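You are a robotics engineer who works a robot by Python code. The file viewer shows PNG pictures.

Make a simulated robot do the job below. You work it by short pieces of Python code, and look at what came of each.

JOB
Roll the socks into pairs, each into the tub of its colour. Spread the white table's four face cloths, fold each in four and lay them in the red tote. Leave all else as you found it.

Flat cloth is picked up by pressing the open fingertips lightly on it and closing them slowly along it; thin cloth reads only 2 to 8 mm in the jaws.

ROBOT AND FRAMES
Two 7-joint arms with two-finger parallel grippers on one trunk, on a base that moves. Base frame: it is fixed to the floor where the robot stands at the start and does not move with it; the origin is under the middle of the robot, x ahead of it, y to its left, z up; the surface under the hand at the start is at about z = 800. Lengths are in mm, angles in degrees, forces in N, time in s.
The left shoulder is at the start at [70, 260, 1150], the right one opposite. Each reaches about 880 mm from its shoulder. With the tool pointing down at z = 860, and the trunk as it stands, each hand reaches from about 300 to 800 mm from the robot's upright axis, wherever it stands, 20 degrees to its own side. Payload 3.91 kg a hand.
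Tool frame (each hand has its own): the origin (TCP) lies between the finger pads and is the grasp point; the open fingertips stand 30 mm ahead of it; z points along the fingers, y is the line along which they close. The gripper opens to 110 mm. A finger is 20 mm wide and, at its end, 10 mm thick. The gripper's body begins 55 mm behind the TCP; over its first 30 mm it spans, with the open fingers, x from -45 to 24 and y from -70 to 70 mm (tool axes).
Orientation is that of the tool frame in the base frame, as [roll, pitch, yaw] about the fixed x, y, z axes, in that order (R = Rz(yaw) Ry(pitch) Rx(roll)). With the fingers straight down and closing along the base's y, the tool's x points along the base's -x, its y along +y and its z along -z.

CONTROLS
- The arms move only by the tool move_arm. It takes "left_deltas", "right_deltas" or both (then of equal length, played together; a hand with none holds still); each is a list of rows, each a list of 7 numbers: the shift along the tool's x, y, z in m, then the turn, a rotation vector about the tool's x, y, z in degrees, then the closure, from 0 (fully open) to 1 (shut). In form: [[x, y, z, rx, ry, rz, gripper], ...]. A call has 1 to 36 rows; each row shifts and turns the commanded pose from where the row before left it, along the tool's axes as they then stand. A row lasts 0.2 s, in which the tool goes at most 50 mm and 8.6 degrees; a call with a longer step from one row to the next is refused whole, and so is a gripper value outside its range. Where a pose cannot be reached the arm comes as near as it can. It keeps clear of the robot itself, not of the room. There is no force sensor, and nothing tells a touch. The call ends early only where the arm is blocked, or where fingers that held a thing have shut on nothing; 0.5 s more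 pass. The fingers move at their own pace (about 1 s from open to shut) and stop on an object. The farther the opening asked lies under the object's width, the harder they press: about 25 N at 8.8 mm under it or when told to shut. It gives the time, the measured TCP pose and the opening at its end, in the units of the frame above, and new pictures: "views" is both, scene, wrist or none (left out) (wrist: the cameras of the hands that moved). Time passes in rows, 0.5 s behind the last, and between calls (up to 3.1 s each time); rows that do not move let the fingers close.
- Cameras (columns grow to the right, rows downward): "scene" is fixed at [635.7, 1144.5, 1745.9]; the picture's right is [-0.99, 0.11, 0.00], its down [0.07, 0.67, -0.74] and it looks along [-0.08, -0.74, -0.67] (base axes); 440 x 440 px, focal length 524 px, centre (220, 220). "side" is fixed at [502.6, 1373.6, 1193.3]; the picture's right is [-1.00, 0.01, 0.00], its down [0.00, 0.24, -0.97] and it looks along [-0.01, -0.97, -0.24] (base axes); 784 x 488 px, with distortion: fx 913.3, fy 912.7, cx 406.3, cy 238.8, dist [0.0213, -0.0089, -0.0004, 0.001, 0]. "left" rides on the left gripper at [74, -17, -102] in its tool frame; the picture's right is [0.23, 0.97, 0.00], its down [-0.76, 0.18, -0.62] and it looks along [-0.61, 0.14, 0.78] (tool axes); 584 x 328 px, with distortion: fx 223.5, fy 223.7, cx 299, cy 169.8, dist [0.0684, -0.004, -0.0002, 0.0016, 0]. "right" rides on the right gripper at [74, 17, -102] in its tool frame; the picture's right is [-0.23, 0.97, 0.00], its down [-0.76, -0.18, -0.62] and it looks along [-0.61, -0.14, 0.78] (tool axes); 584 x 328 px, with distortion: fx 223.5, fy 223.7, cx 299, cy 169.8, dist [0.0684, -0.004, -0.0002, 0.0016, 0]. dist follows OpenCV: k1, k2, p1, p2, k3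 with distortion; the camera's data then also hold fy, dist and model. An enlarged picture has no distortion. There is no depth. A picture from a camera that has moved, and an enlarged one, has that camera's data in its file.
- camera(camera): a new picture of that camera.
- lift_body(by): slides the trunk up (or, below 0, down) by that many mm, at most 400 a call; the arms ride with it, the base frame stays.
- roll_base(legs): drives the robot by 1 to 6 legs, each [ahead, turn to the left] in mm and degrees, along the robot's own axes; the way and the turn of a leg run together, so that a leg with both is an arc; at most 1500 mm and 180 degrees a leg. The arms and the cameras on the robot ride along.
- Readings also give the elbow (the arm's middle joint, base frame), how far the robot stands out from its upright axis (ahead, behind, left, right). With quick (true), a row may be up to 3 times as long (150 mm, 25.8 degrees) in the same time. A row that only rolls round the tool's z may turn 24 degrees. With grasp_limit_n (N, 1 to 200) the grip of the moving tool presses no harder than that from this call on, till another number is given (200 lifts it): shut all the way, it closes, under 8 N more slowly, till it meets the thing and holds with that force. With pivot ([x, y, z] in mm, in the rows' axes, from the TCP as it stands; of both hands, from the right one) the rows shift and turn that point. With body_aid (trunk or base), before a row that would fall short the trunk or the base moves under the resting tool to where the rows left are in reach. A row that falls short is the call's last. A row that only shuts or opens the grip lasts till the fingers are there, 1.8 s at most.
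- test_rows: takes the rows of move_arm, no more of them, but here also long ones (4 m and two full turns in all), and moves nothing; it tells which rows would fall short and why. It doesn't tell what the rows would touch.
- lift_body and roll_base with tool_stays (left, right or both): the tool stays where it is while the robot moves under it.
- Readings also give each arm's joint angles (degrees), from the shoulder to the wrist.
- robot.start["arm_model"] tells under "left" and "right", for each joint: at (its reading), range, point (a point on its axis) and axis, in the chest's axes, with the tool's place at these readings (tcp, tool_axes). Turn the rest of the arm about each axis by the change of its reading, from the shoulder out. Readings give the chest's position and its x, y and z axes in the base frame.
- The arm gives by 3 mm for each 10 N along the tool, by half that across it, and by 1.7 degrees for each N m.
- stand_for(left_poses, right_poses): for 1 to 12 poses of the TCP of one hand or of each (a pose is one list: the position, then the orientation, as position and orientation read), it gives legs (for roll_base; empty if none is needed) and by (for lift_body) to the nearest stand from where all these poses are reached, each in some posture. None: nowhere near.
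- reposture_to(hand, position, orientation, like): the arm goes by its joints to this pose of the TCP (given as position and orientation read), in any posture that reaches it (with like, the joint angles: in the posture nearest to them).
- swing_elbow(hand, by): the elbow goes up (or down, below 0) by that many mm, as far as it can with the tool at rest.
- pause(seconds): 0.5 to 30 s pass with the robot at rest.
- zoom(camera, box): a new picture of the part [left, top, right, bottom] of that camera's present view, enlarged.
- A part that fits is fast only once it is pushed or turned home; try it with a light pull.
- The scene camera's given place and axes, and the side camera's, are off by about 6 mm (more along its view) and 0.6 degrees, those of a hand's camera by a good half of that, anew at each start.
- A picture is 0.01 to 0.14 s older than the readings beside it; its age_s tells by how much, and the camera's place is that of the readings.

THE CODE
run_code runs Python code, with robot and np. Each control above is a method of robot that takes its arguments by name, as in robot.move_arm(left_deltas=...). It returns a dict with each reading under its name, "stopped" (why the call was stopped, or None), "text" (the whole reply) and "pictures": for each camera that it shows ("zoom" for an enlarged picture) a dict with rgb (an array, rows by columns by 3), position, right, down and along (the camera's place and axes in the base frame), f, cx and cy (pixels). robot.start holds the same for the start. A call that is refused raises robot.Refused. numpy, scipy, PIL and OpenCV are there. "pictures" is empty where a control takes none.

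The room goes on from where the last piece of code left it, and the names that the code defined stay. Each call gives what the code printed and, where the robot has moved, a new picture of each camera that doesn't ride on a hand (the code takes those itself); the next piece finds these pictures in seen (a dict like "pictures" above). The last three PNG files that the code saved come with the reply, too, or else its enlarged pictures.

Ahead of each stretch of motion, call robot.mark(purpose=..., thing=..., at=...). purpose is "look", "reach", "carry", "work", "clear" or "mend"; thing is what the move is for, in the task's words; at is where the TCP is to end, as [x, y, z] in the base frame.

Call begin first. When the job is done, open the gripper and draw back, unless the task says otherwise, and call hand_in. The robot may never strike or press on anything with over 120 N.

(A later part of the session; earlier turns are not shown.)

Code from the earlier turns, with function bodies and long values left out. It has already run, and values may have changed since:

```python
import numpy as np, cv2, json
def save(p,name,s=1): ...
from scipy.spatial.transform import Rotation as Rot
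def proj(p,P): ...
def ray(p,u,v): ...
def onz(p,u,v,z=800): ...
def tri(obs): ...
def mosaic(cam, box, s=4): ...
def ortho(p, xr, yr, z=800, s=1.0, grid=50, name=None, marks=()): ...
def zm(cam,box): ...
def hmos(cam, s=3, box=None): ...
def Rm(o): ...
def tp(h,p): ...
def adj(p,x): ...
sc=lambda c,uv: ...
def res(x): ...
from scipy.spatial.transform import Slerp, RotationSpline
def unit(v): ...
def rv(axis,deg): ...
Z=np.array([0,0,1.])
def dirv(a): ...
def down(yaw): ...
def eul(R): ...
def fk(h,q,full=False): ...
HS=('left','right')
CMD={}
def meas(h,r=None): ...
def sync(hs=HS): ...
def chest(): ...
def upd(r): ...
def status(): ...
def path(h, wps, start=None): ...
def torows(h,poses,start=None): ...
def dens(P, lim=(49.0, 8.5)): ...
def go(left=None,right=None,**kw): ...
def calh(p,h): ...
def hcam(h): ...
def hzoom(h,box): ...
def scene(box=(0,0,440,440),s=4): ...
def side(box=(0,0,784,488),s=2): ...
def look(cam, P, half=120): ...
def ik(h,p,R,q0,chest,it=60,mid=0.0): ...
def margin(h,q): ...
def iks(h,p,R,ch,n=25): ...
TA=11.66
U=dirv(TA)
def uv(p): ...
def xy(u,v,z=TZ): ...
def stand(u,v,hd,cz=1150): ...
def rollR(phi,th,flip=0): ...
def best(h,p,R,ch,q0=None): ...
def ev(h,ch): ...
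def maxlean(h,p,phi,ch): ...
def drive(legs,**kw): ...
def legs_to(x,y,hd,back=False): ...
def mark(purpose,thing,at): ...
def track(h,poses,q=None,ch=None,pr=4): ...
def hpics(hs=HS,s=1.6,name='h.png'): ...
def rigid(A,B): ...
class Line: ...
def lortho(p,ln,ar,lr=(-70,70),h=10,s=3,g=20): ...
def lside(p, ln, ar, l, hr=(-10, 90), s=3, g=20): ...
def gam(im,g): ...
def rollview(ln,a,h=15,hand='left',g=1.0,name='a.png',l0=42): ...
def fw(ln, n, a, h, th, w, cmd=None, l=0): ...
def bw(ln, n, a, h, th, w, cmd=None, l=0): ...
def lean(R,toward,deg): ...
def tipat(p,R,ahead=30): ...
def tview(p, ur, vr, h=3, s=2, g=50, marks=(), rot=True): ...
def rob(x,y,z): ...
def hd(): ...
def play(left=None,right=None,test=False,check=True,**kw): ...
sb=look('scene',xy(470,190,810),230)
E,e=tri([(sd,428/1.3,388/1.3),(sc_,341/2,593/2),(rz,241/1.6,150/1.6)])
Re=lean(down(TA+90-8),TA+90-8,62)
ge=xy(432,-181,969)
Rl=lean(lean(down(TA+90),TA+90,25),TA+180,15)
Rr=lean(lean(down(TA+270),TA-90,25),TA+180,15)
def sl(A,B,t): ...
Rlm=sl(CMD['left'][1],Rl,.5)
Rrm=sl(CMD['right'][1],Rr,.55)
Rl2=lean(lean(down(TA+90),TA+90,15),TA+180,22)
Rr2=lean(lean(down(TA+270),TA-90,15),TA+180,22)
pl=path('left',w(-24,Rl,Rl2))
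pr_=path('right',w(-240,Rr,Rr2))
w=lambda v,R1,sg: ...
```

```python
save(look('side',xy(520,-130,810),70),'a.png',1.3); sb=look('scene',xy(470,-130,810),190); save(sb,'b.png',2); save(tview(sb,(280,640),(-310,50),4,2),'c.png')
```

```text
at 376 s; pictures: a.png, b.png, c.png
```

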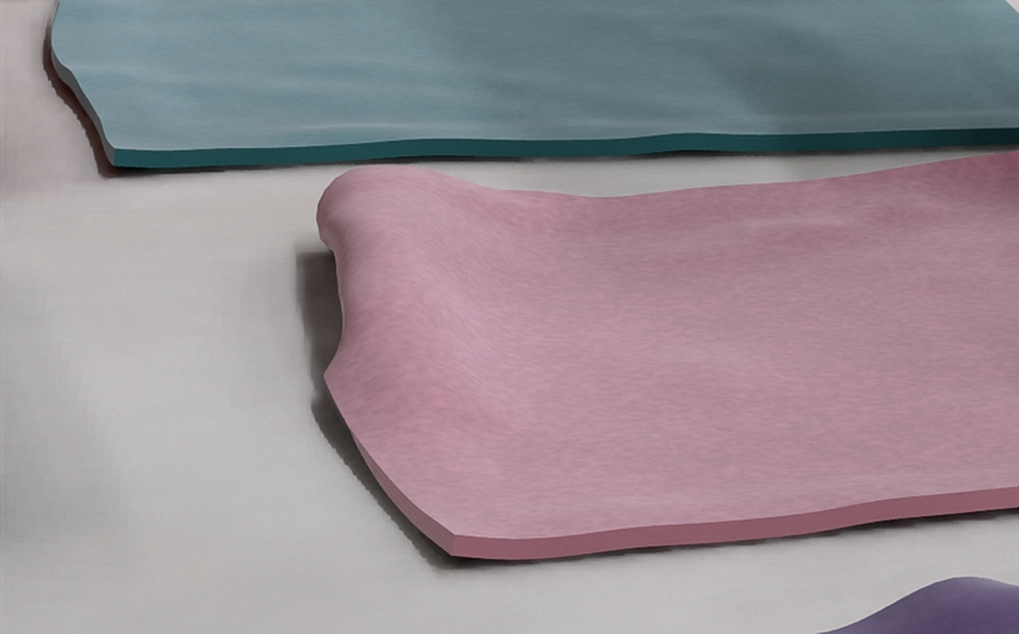

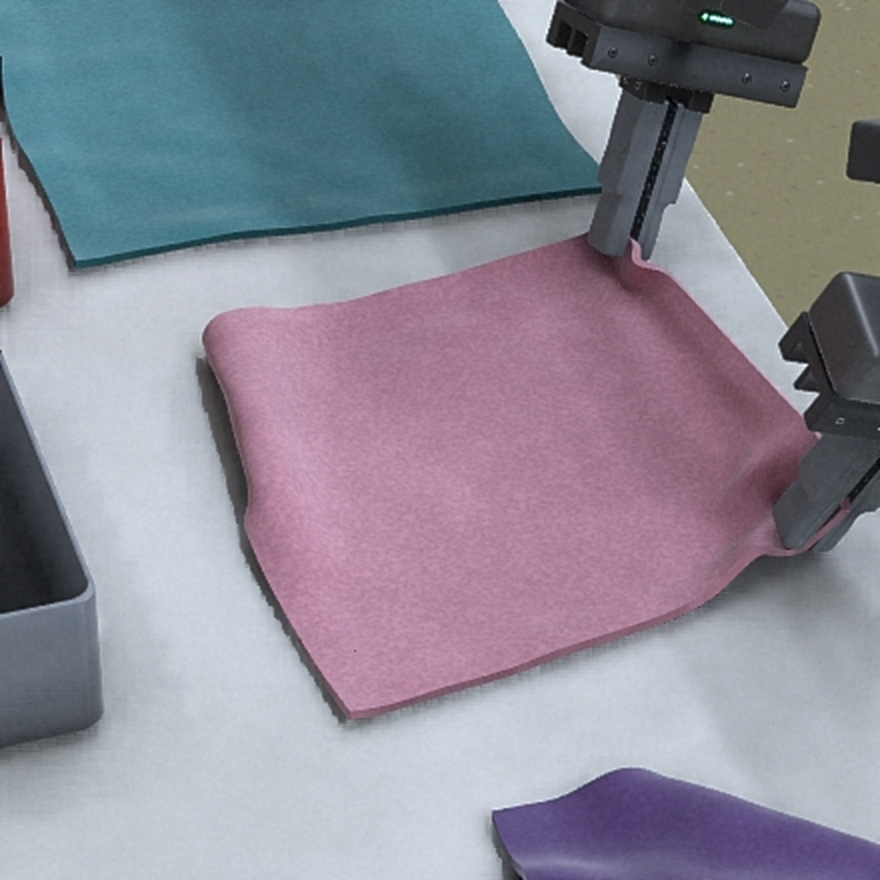

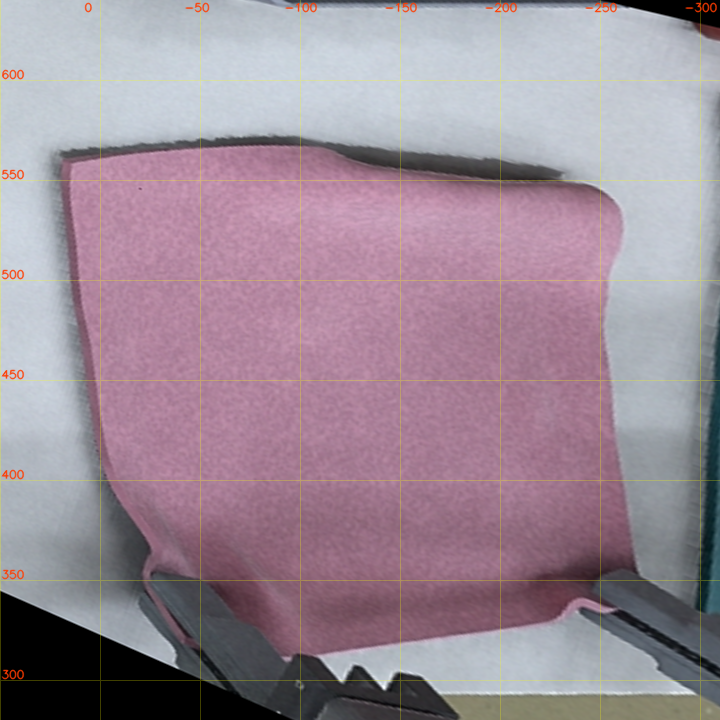

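```python
mark('mend','pink face cloth',xy(385,-25,840))
Rl3=lean(lean(down(TA+90),TA+90,22),TA+180,22); Rr3=lean(lean(down(TA+270),TA-90,15),TA+180,22)
pl=path('left',[(5,tipat(xy(480,-24,960),Rl3),Rl3,None),(6,tipat(xy(612,-24,1052),Rl3),Rl3,None),(3,None,None,None),(12,tipat(xy(388,-22,822),Rl2),Rl2,None),(2,tipat(xy(378,-22,812),Rl2),Rl2,None)])
pr_=path('right',[(5,tipat(xy(480,-240,975),Rr3),Rr3,None),(6,tipat(xy(612,-240,1072),Rr3),Rr3,None),(3,None,None,None),(12,tipat(xy(372,-238,822),Rr2),Rr2,None),(2,tipat(xy(361,-238,812),Rr2),Rr2,None)])
print(track('left',pl,pr=0),track('right',pr_,pr=0))
play(pl,pr_); status()
sb=look('scene',xy(470,-130,810),190); save(sb,'b.png',1.6); save(tview(sb,(280,640),(-310,50),4,2),'c.png')
```

```text
(np.float64(18.95896067722249), array([  93.9413154 ,    0.27764481, -110.64330517,  118.99450544,
        -63.83899813,  -32.13180653,  -71.13377964])) (np.float64(-3.403066720375535), array([  86.04131331,   55.98434987, -106.20265752,  142.24906897,
        -59.8746111 ,  -36.538885  , -103.90160299]))
left [363.9  58.6 838.1] err [ 1.5 -1.7 -0.8] rot err 0.3 w 3.1 q [103, -4, -122, 119, -51, -30, -68]
right [ 393.1 -170.1  838.4] err [ 0.5 -0.2 -0.5] rot err 0.1 w 3.5 q [99, 53, -125, 142, -47, -38, -106]
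t 382.5 base [-52.5, -19.1, 14.6] chest z 1151.9 stopped None
at 382 s; pictures: scene, side, b.png, c.png
```

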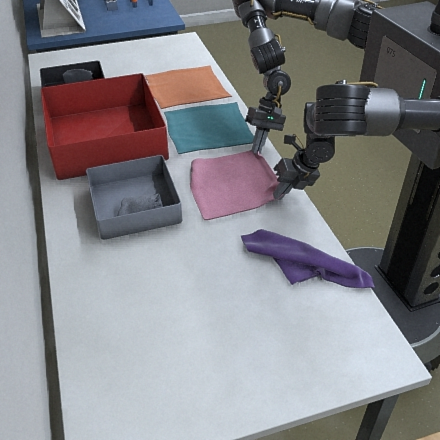

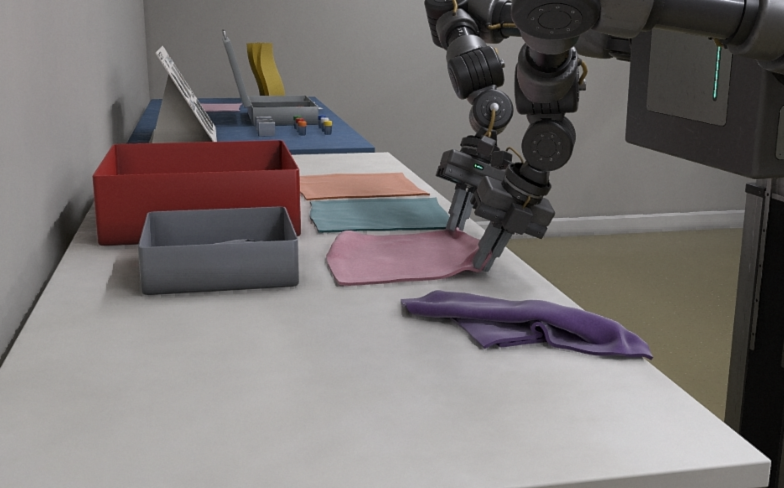

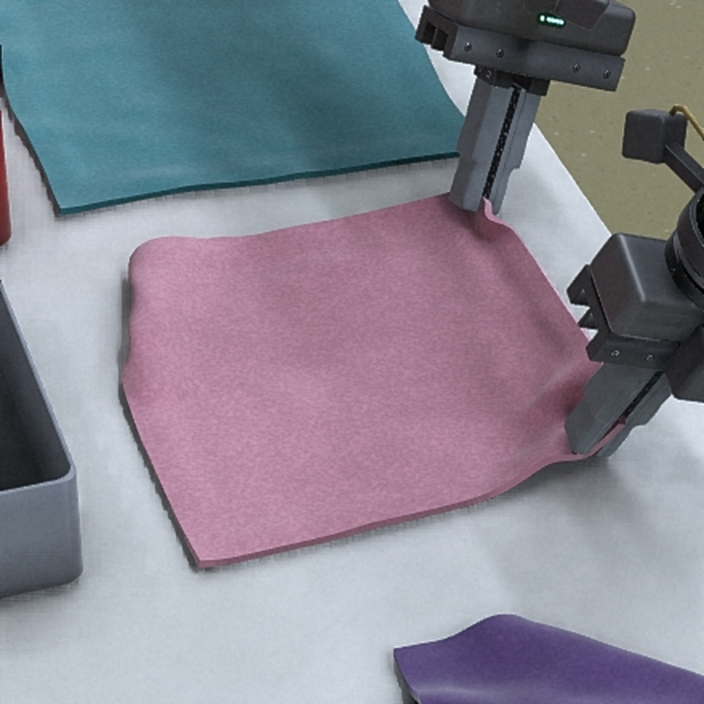

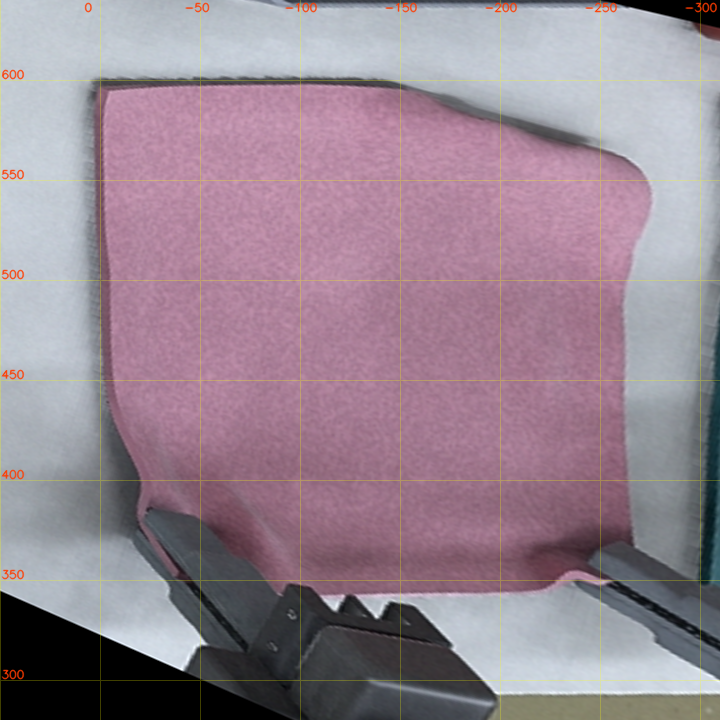

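```python
mark('mend','pink face cloth',xy(340,-22,840))
Rl4=lean(lean(down(TA+90),TA+90,12),TA+180,10); Rr4=lean(lean(down(TA+270),TA-90,8),TA+180,6)
go([(6,tipat(xy(341,-20,810),Rl4),Rl4,None)],[(6,tipat(xy(322,-236,809),Rr4),Rr4,None)]); status()
sb=look('scene',xy(450,-130,810),190); save(sb,'b.png',1.6); save(tview(sb,(260,620),(-310,50),4,2),'c.png'); save(look('side',xy(520,-230,810),60),'a.png')
```

```text
left [333.3  52.3 838.2] err [ 1.5 -2.1 -0.7] rot err 0.7 w 3.1 q [103, -4, -119, 118, -50, -17, -67]
right [ 362.3 -171.3  839. ] err [ 1.4 -0.5  0.5] rot err 0.2 w 3.5 q [103, 42, -126, 140, -57, -20, -88]
t 384.1 base [-52.5, -19.1, 14.6] chest z 1154.9 stopped None
at 384 s; pictures: scene, side, b.png, c.png, a.png
```

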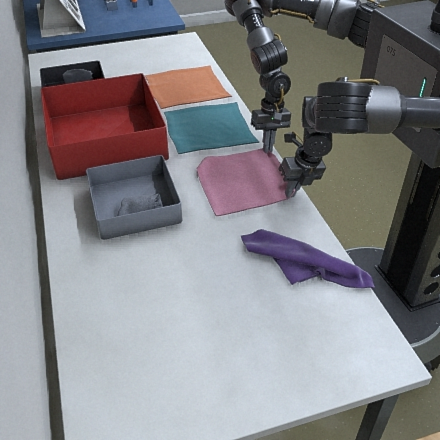

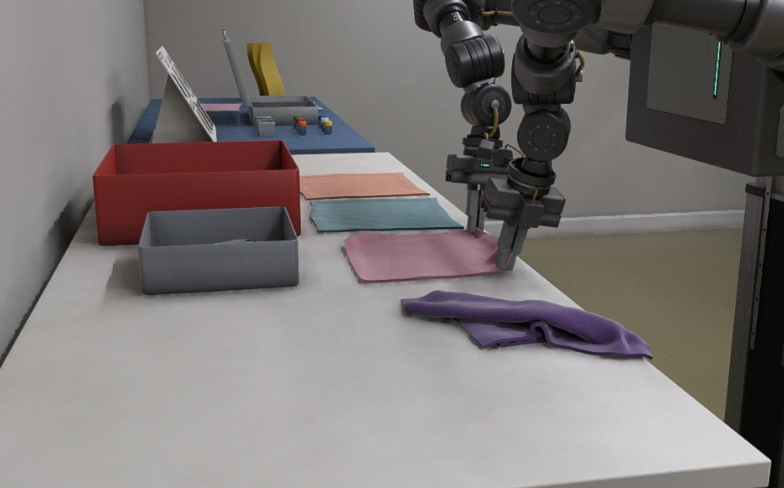

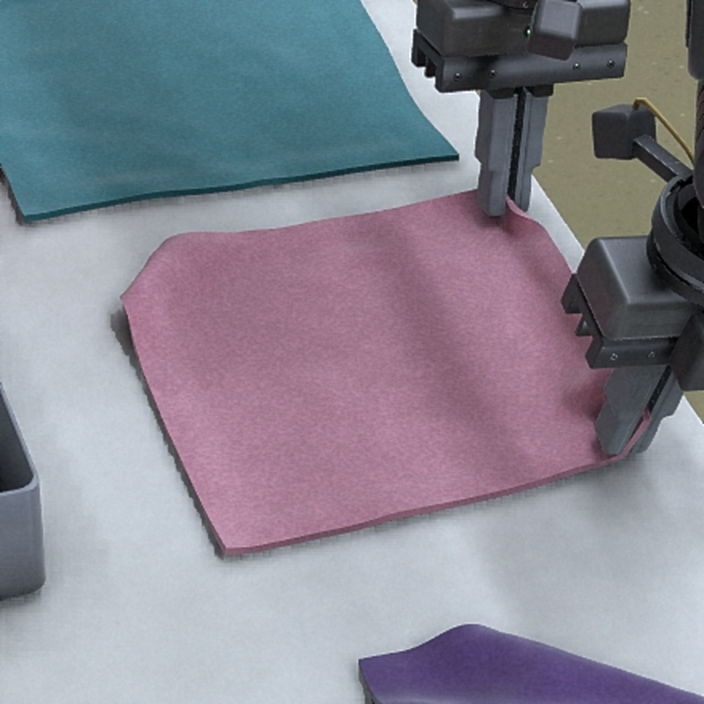

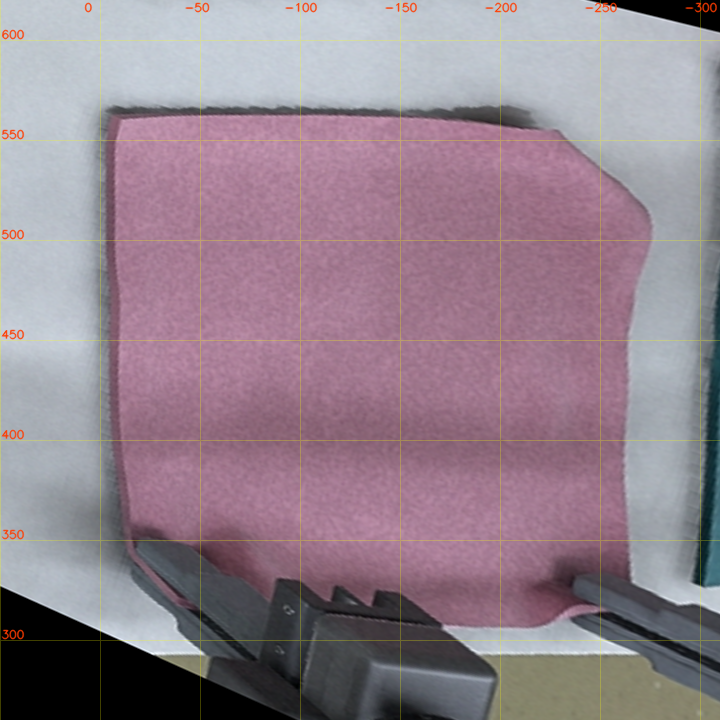

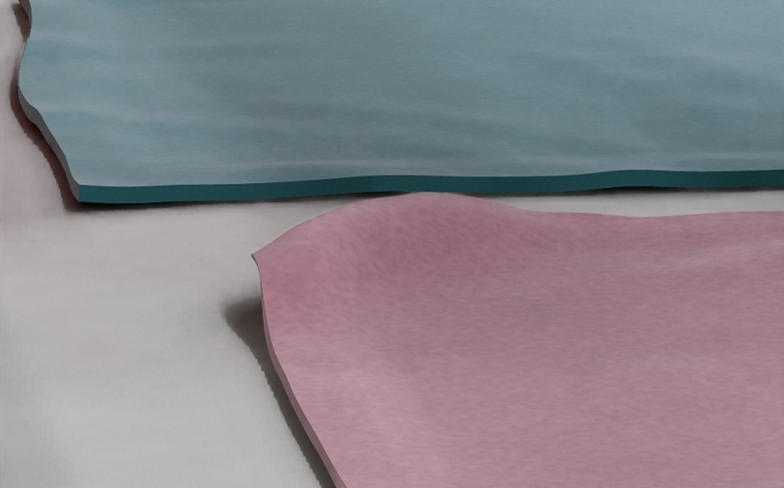

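```python
status()
p=robot.camera(camera='scene')['pictures']['scene']
import inspect
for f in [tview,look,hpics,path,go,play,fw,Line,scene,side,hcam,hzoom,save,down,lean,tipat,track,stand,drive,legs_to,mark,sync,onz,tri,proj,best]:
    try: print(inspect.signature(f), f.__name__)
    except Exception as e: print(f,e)
save(p,'a.png',2)
q=robot.camera(camera='side')['pictures']['side']
save(q,'b.png',1.5)
hpics(['left','right'],1.5,'c.png')
```

```text
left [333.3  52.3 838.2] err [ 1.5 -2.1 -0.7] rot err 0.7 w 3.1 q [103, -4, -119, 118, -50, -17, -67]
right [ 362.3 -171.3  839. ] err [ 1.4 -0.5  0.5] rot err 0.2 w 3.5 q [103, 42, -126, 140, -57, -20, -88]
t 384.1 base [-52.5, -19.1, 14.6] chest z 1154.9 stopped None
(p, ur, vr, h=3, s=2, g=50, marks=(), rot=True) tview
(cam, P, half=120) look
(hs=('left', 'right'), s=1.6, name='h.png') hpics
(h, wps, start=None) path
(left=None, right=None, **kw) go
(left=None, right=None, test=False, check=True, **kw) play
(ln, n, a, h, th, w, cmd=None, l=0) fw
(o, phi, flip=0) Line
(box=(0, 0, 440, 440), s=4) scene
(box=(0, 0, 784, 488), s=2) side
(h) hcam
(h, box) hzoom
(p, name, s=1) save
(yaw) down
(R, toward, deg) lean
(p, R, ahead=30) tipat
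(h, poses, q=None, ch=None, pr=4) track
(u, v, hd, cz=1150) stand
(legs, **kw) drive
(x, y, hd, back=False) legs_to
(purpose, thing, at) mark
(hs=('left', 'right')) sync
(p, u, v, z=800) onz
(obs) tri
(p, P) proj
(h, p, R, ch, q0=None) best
at 384 s; pictures: a.png, b.png, c.png
```

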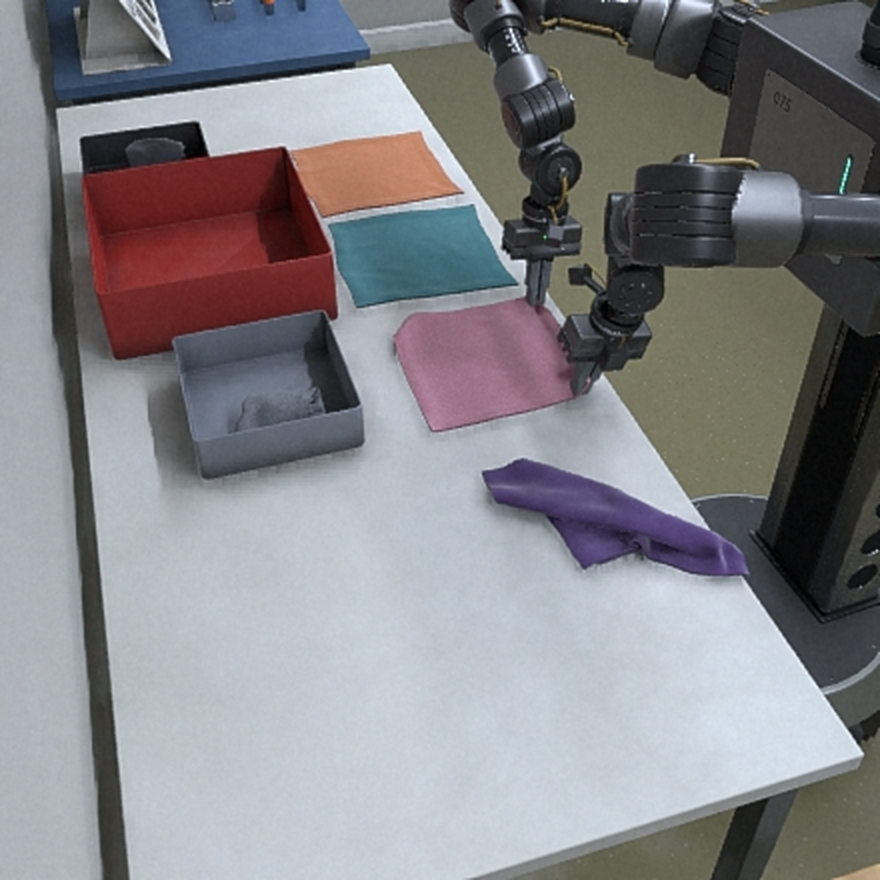

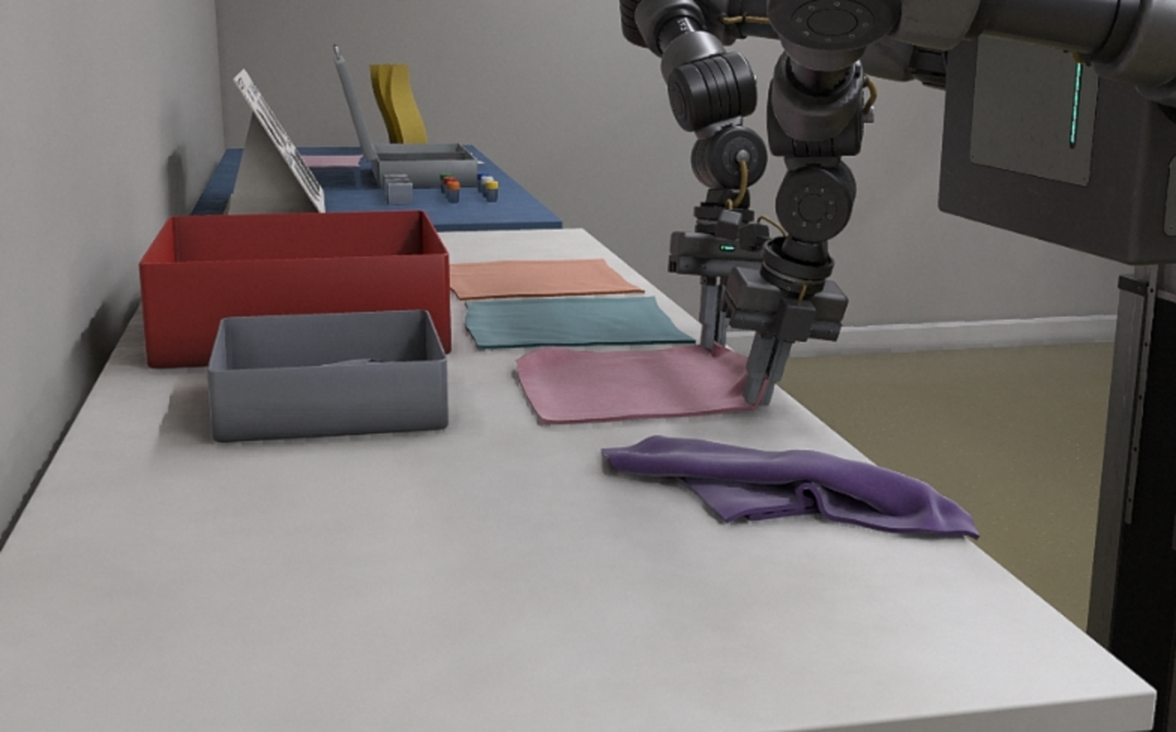

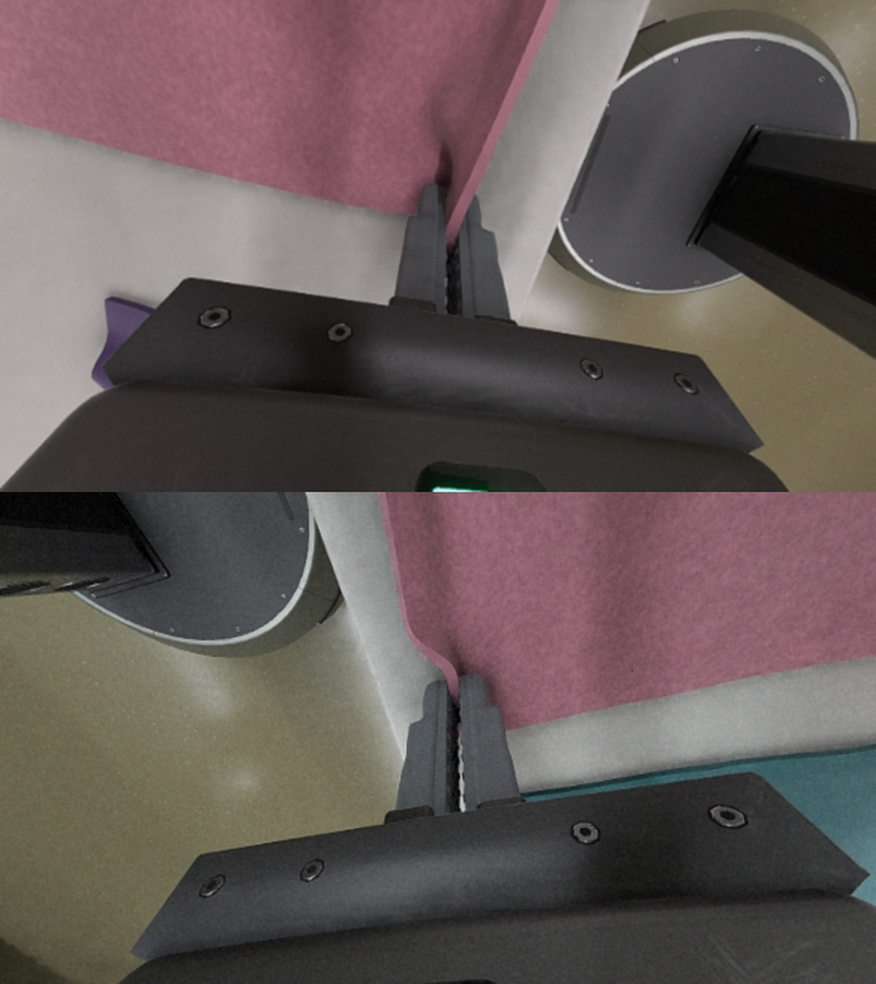

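```python
a=look('scene',xy(530,-240,805),90); b=look('side',xy(530,-240,805),90)
save(a,'a.png',1); save(b,'b.png',1)
p=look('scene',xy(440,-130,800),230)
save(tview(p,(260,640),(-330,60),3,2,50),'c.png')
print(a['rgb'].shape)
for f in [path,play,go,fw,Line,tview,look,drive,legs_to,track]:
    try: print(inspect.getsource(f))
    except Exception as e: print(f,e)
```

```text
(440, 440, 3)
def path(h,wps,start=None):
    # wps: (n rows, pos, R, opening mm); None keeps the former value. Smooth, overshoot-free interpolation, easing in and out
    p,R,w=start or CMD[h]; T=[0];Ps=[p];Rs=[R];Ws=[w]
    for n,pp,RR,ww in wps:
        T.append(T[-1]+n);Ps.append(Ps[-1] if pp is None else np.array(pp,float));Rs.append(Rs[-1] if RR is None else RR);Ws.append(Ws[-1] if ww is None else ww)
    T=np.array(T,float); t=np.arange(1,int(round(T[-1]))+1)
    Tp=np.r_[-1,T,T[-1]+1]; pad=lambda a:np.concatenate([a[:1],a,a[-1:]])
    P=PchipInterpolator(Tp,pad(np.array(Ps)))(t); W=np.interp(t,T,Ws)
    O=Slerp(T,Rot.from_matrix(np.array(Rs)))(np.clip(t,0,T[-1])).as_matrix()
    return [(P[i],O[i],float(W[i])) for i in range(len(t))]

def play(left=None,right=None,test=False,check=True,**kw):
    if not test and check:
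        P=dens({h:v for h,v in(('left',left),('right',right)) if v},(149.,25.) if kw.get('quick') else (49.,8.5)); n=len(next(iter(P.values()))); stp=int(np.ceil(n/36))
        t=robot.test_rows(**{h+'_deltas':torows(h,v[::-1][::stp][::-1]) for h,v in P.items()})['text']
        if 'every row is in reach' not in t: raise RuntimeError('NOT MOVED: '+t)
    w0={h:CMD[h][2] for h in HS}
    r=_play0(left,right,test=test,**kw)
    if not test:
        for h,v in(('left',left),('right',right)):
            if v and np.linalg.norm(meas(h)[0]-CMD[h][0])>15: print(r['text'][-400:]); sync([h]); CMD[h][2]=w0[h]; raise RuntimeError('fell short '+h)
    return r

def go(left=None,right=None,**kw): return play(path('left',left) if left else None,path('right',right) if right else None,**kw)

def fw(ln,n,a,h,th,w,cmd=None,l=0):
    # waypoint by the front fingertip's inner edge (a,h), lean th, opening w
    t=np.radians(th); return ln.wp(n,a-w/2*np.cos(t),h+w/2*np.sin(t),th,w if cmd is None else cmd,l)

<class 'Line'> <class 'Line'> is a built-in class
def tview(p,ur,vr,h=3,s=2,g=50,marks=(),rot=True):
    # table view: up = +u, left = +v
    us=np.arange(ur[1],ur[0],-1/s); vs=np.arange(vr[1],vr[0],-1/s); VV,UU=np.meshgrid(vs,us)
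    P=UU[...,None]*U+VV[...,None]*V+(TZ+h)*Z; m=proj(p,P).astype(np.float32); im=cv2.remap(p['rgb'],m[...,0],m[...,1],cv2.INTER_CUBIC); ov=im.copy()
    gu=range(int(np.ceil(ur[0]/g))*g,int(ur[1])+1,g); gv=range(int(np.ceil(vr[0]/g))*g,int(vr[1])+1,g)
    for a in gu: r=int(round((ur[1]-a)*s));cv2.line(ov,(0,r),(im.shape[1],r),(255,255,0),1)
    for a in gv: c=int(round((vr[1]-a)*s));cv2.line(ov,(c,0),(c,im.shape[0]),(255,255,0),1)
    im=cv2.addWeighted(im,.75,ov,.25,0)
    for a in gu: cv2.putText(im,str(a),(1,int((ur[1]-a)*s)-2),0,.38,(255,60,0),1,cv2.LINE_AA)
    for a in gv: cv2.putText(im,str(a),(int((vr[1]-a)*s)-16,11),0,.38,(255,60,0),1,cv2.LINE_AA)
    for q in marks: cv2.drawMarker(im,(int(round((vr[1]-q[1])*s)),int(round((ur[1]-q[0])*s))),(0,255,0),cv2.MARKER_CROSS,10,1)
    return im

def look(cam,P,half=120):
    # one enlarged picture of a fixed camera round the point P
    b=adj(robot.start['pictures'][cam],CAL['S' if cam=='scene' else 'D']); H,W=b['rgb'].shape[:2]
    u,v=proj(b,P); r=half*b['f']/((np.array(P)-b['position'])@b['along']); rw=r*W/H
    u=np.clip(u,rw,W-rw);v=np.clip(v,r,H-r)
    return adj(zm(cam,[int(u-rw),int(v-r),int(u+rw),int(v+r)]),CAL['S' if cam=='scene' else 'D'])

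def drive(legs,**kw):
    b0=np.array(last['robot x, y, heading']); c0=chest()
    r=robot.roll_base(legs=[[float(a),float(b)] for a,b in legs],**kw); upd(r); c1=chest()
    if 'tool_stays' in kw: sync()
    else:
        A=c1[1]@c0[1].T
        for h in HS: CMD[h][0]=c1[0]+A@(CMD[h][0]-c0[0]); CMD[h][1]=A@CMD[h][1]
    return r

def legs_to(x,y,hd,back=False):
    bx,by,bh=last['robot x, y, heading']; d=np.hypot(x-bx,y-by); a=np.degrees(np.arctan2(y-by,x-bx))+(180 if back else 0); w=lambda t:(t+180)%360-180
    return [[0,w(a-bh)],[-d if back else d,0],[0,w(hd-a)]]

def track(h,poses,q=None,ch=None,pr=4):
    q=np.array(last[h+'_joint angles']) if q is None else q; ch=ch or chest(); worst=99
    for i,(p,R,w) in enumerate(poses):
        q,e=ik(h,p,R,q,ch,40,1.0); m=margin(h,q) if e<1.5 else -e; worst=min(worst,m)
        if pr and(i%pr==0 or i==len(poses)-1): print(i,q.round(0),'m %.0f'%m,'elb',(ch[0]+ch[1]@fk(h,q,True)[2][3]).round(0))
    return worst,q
at 384 s; pictures: a.png, b.png, c.png
```

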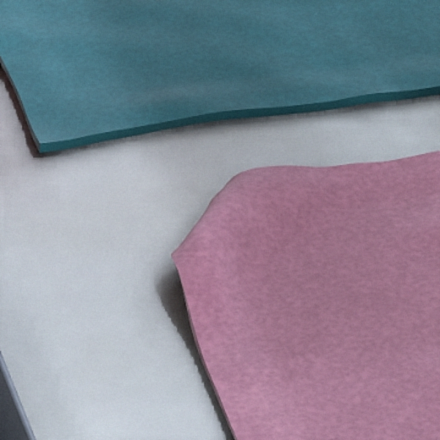

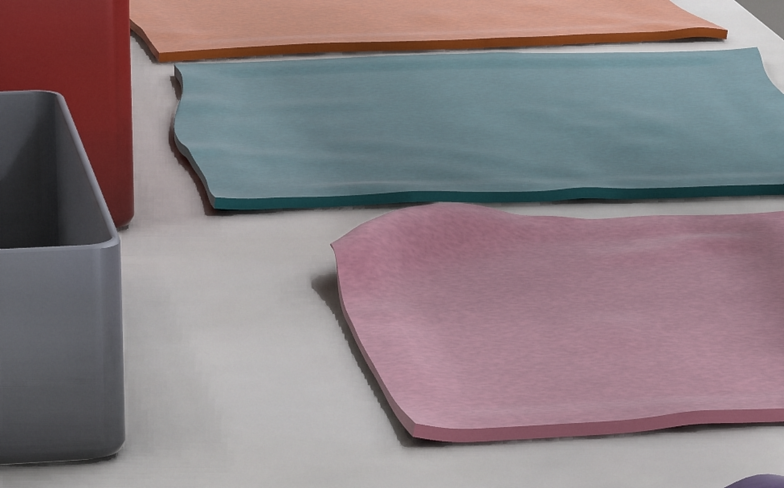

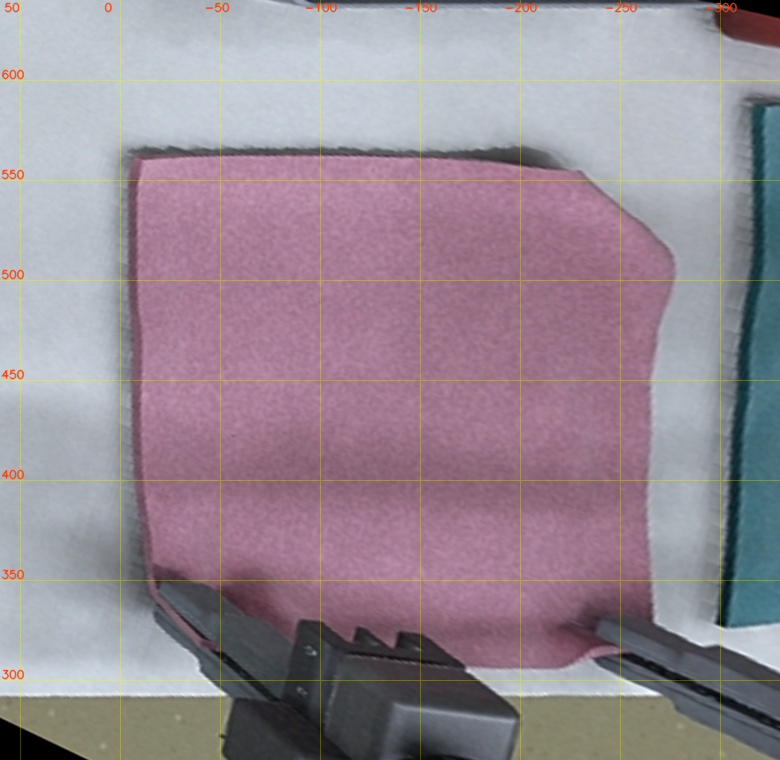

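```python
P1=tri([(a,173,256),(b,331,244)]); print(P1)
P2=tri([(a,245,170),(b,430,204)]); print(P2)
```

```text
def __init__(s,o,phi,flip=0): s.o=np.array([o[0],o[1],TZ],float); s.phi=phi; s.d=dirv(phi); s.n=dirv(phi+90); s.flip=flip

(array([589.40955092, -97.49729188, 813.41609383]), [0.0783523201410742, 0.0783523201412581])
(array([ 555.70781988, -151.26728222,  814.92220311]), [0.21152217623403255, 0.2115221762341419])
at 384 s; pictures: none, as the robot has not moved
```

```python
print(uv(P1[0]),uv(P2[0]))
a=look('scene',xy(410,200,810),190); b=look('side',xy(410,200,810),110)
save(gam(a['rgb'],0.7),'a.png',2); save(gam(b['rgb'],0.7),'b.png',1.5)
save(gam(tview(a,(250,600),(20,400),6,2.2,50),0.75),'c.png')
```

```text
[ 557.54202485 -214.60715544] [ 513.6686482  -260.45631419]
at 384 s; pictures: a.png, b.png, c.png
```

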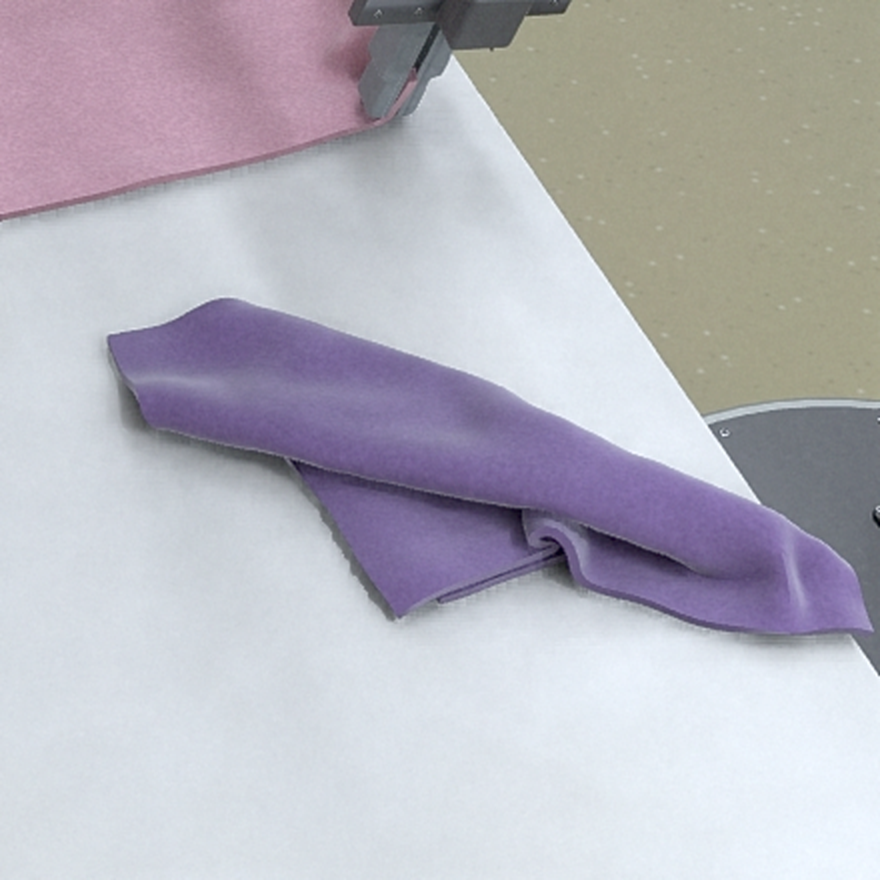

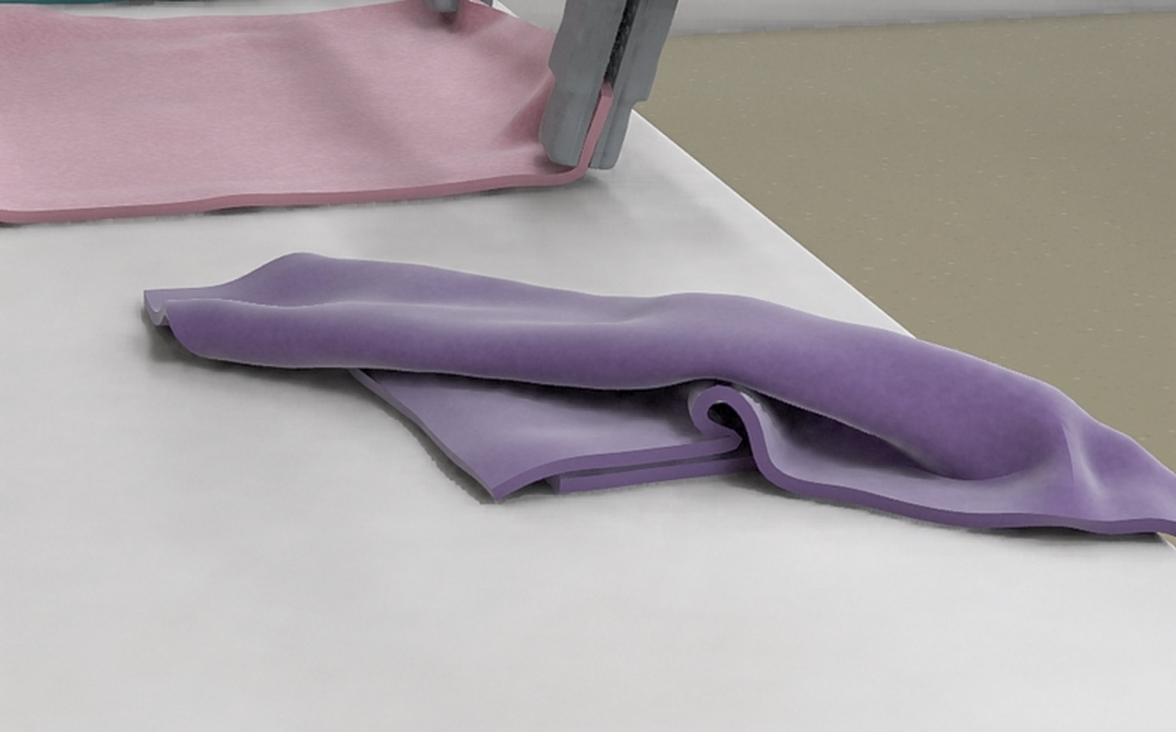

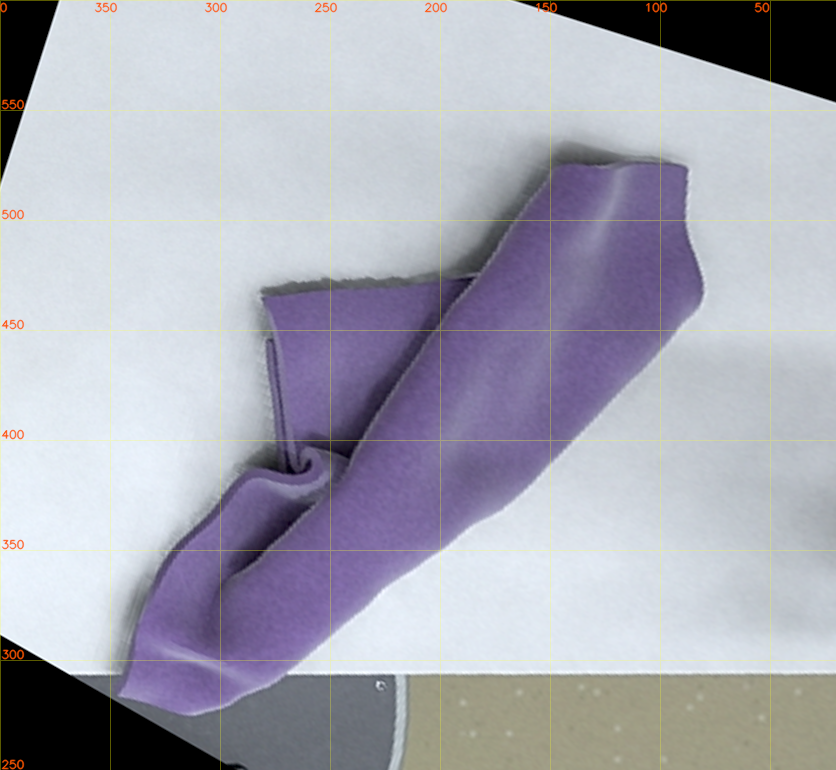

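```python
lnP=Line(xy(561,-196),TA+180,0)
pl,Rl,_=CMD['left']; pr_,Rr,_=CMD['right']
RB=down(TA+90)
L=[(4,pl+1*Z,Rl,62),(3,pl+50*Z,Rl,62),(10,tipat(xy(450,190,930),RB),RB,45)]
Rw=[(4,pr_+1*Z,Rr,42),(3,pr_+50*Z+6*U,Rr,42),fw(lnP,10,44,48,-3,52)]
mark('clear','pink face cloth',Rw[-1][1])
go(L,Rw)
status()
P=hpics(HS,1.5,'c.png')
p=look('scene',xy(440,-130,800),230)
save(tview(p,(260,640),(-330,60),3,2,50),'a.png')
```

```text
left [402.4 275.9 959.2] err [ 0.1 -1.1 -0.8] rot err 0.5 w 45.1 q [120, 19, -125, 106, -58, 21, -99]
right [573.6 -82.2 876. ] err [ 0.7 -0.3 -0.6] rot err 0.4 w 51.8 q [106, 19, -126, 81, -63, 22, -115]
t 388.8 base [-52.5, -19.1, 14.6] chest z 1151.5 stopped None
at 389 s; pictures: scene, side, c.png, a.png
```

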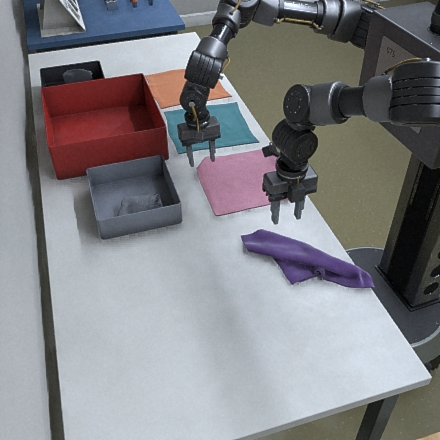

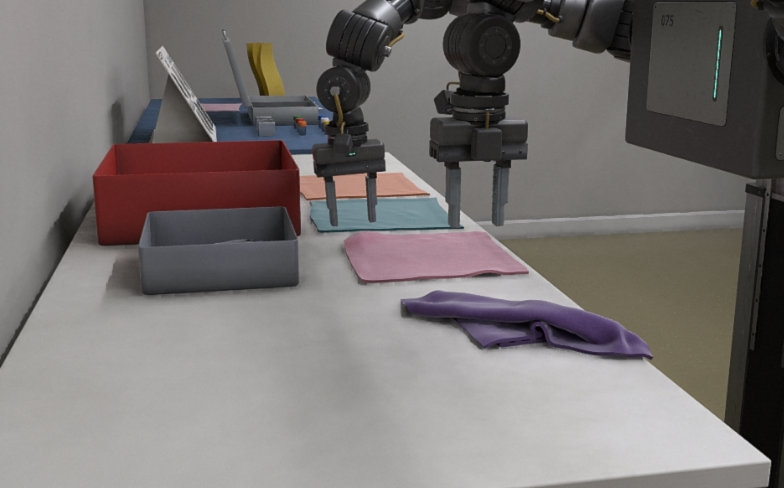

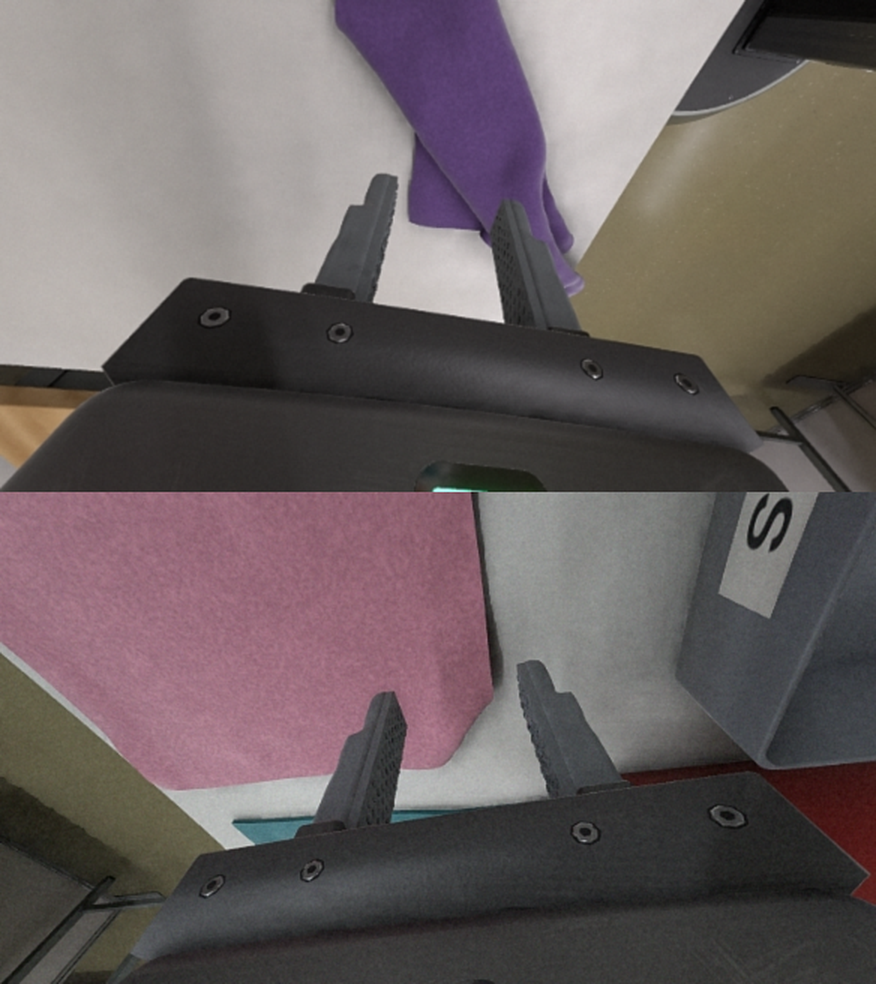

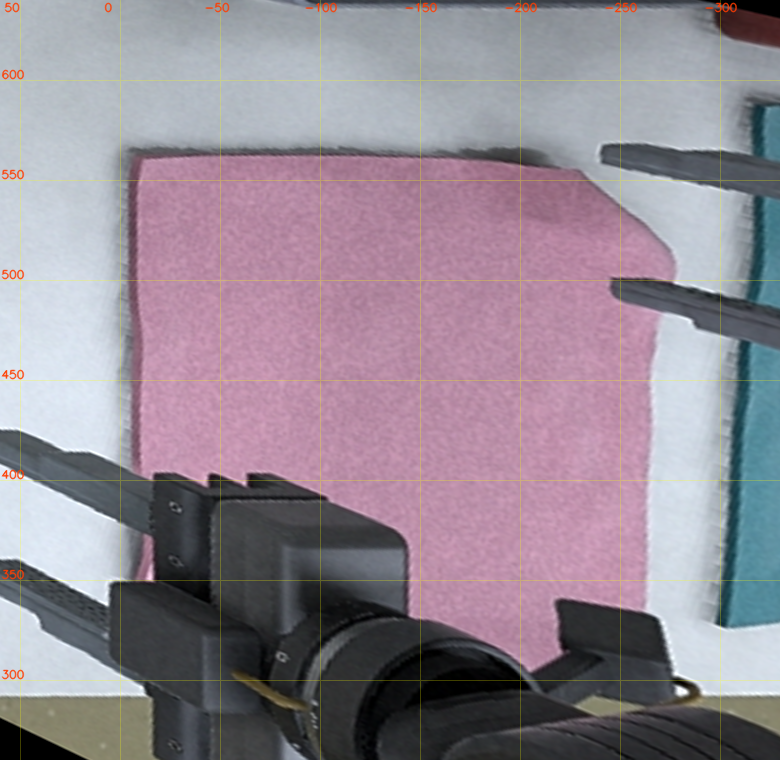

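```python
def pinchw(ln,d=44,w=51,h=2.6,l=0,n0=4,nc=7,wend=3):
    return [fw(ln,n0,d,h,-3,w,l=l),fw(ln,1,d,h,-3,w,l=l),fw(ln,nc,d,h,-6,wend,0,l=l),fw(ln,2,d,h,-6,wend,0,l=l)]
W=pinchw(lnP)+[fw(lnP,3,48,24,-6,3,0)]
mark('work','pink face cloth: free its tucked corner',W[-1][1])
go(None,W); status()
a=look('scene',xy(530,-220,815),90); b=look('side',xy(530,-220,825),70)
save(a,'a.png',1.3); save(b,'b.png',1); hpics(['right'],1.5,'c.png')
```

```text
left [402.4 275.9 959.2] err [ 0.1 -1.1 -0.8] rot err 0.5 w 45.1 q [120, 19, -125, 106, -58, 21, -99]
right [547.4 -87.4 853.2] err [ 0.8 -0.1 -0.5] rot err 0.1 w 7.0 q [103, 20, -125, 85, -63, 21, -113]
t 392.5 base [-52.5, -19.1, 14.6] chest z 1151.5 stopped None
at 393 s; pictures: scene, side, a.png, b.png, c.png
```

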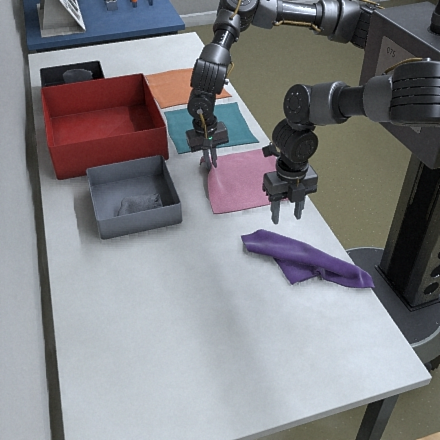

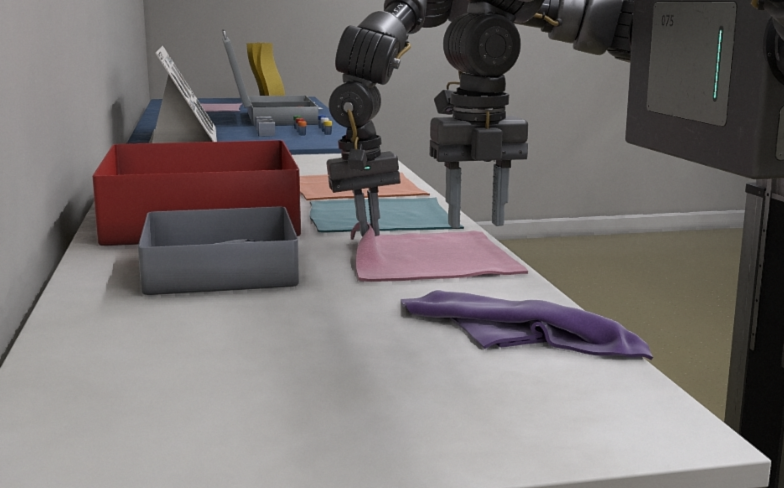

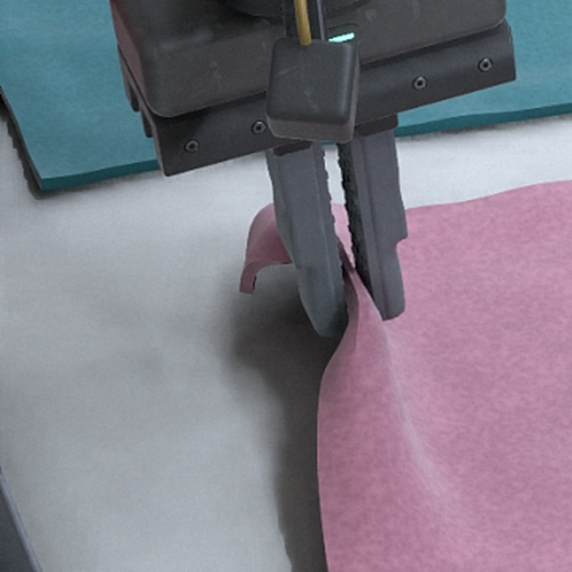

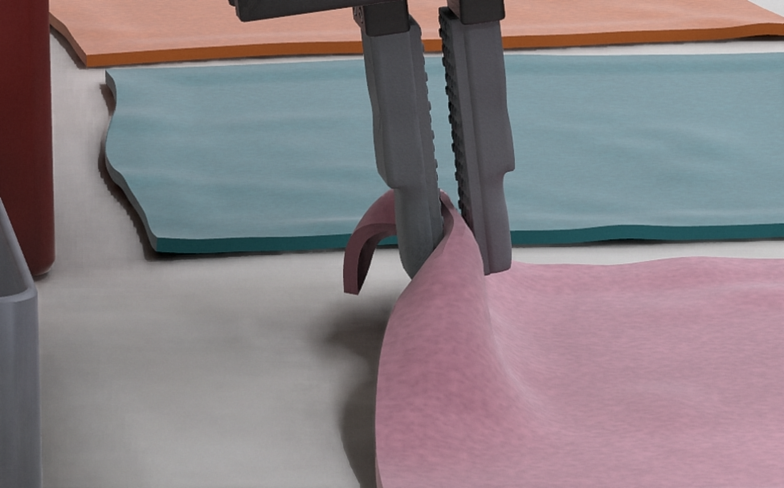

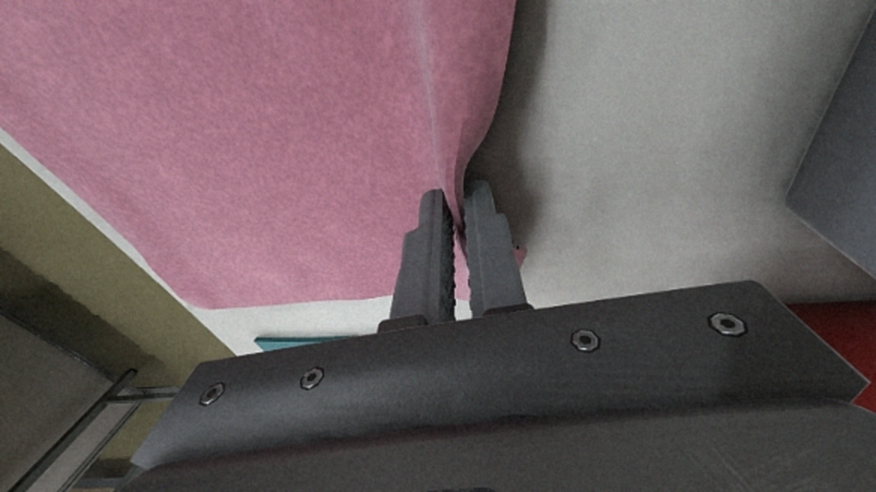

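```python
X,e=tri([(a,190,224.6),(b,351,294)]); print(uv(X),X[2],e)
t=CMD['right'][0]+30*CMD['right'][1][:,2]; print(uv(t),t[2])
a=look('scene',xy(530,-225,825),45); b=look('side',xy(530,-220,825),40)
save(a,'a.png',1.6); save(b,'b.png',1)
p=look('scene',xy(440,-130,800),230)
save(tview(p,(260,640),(-330,60),3,2,50),'c.png')
```

```text
[ 540.9461723 -233.1545374] 808.5385228514959 [0.031055466976483086, 0.031055466976466002]
[ 514.49178284 -196.        ] 823.8432073050985
at 393 s; pictures: a.png, b.png, c.png
```

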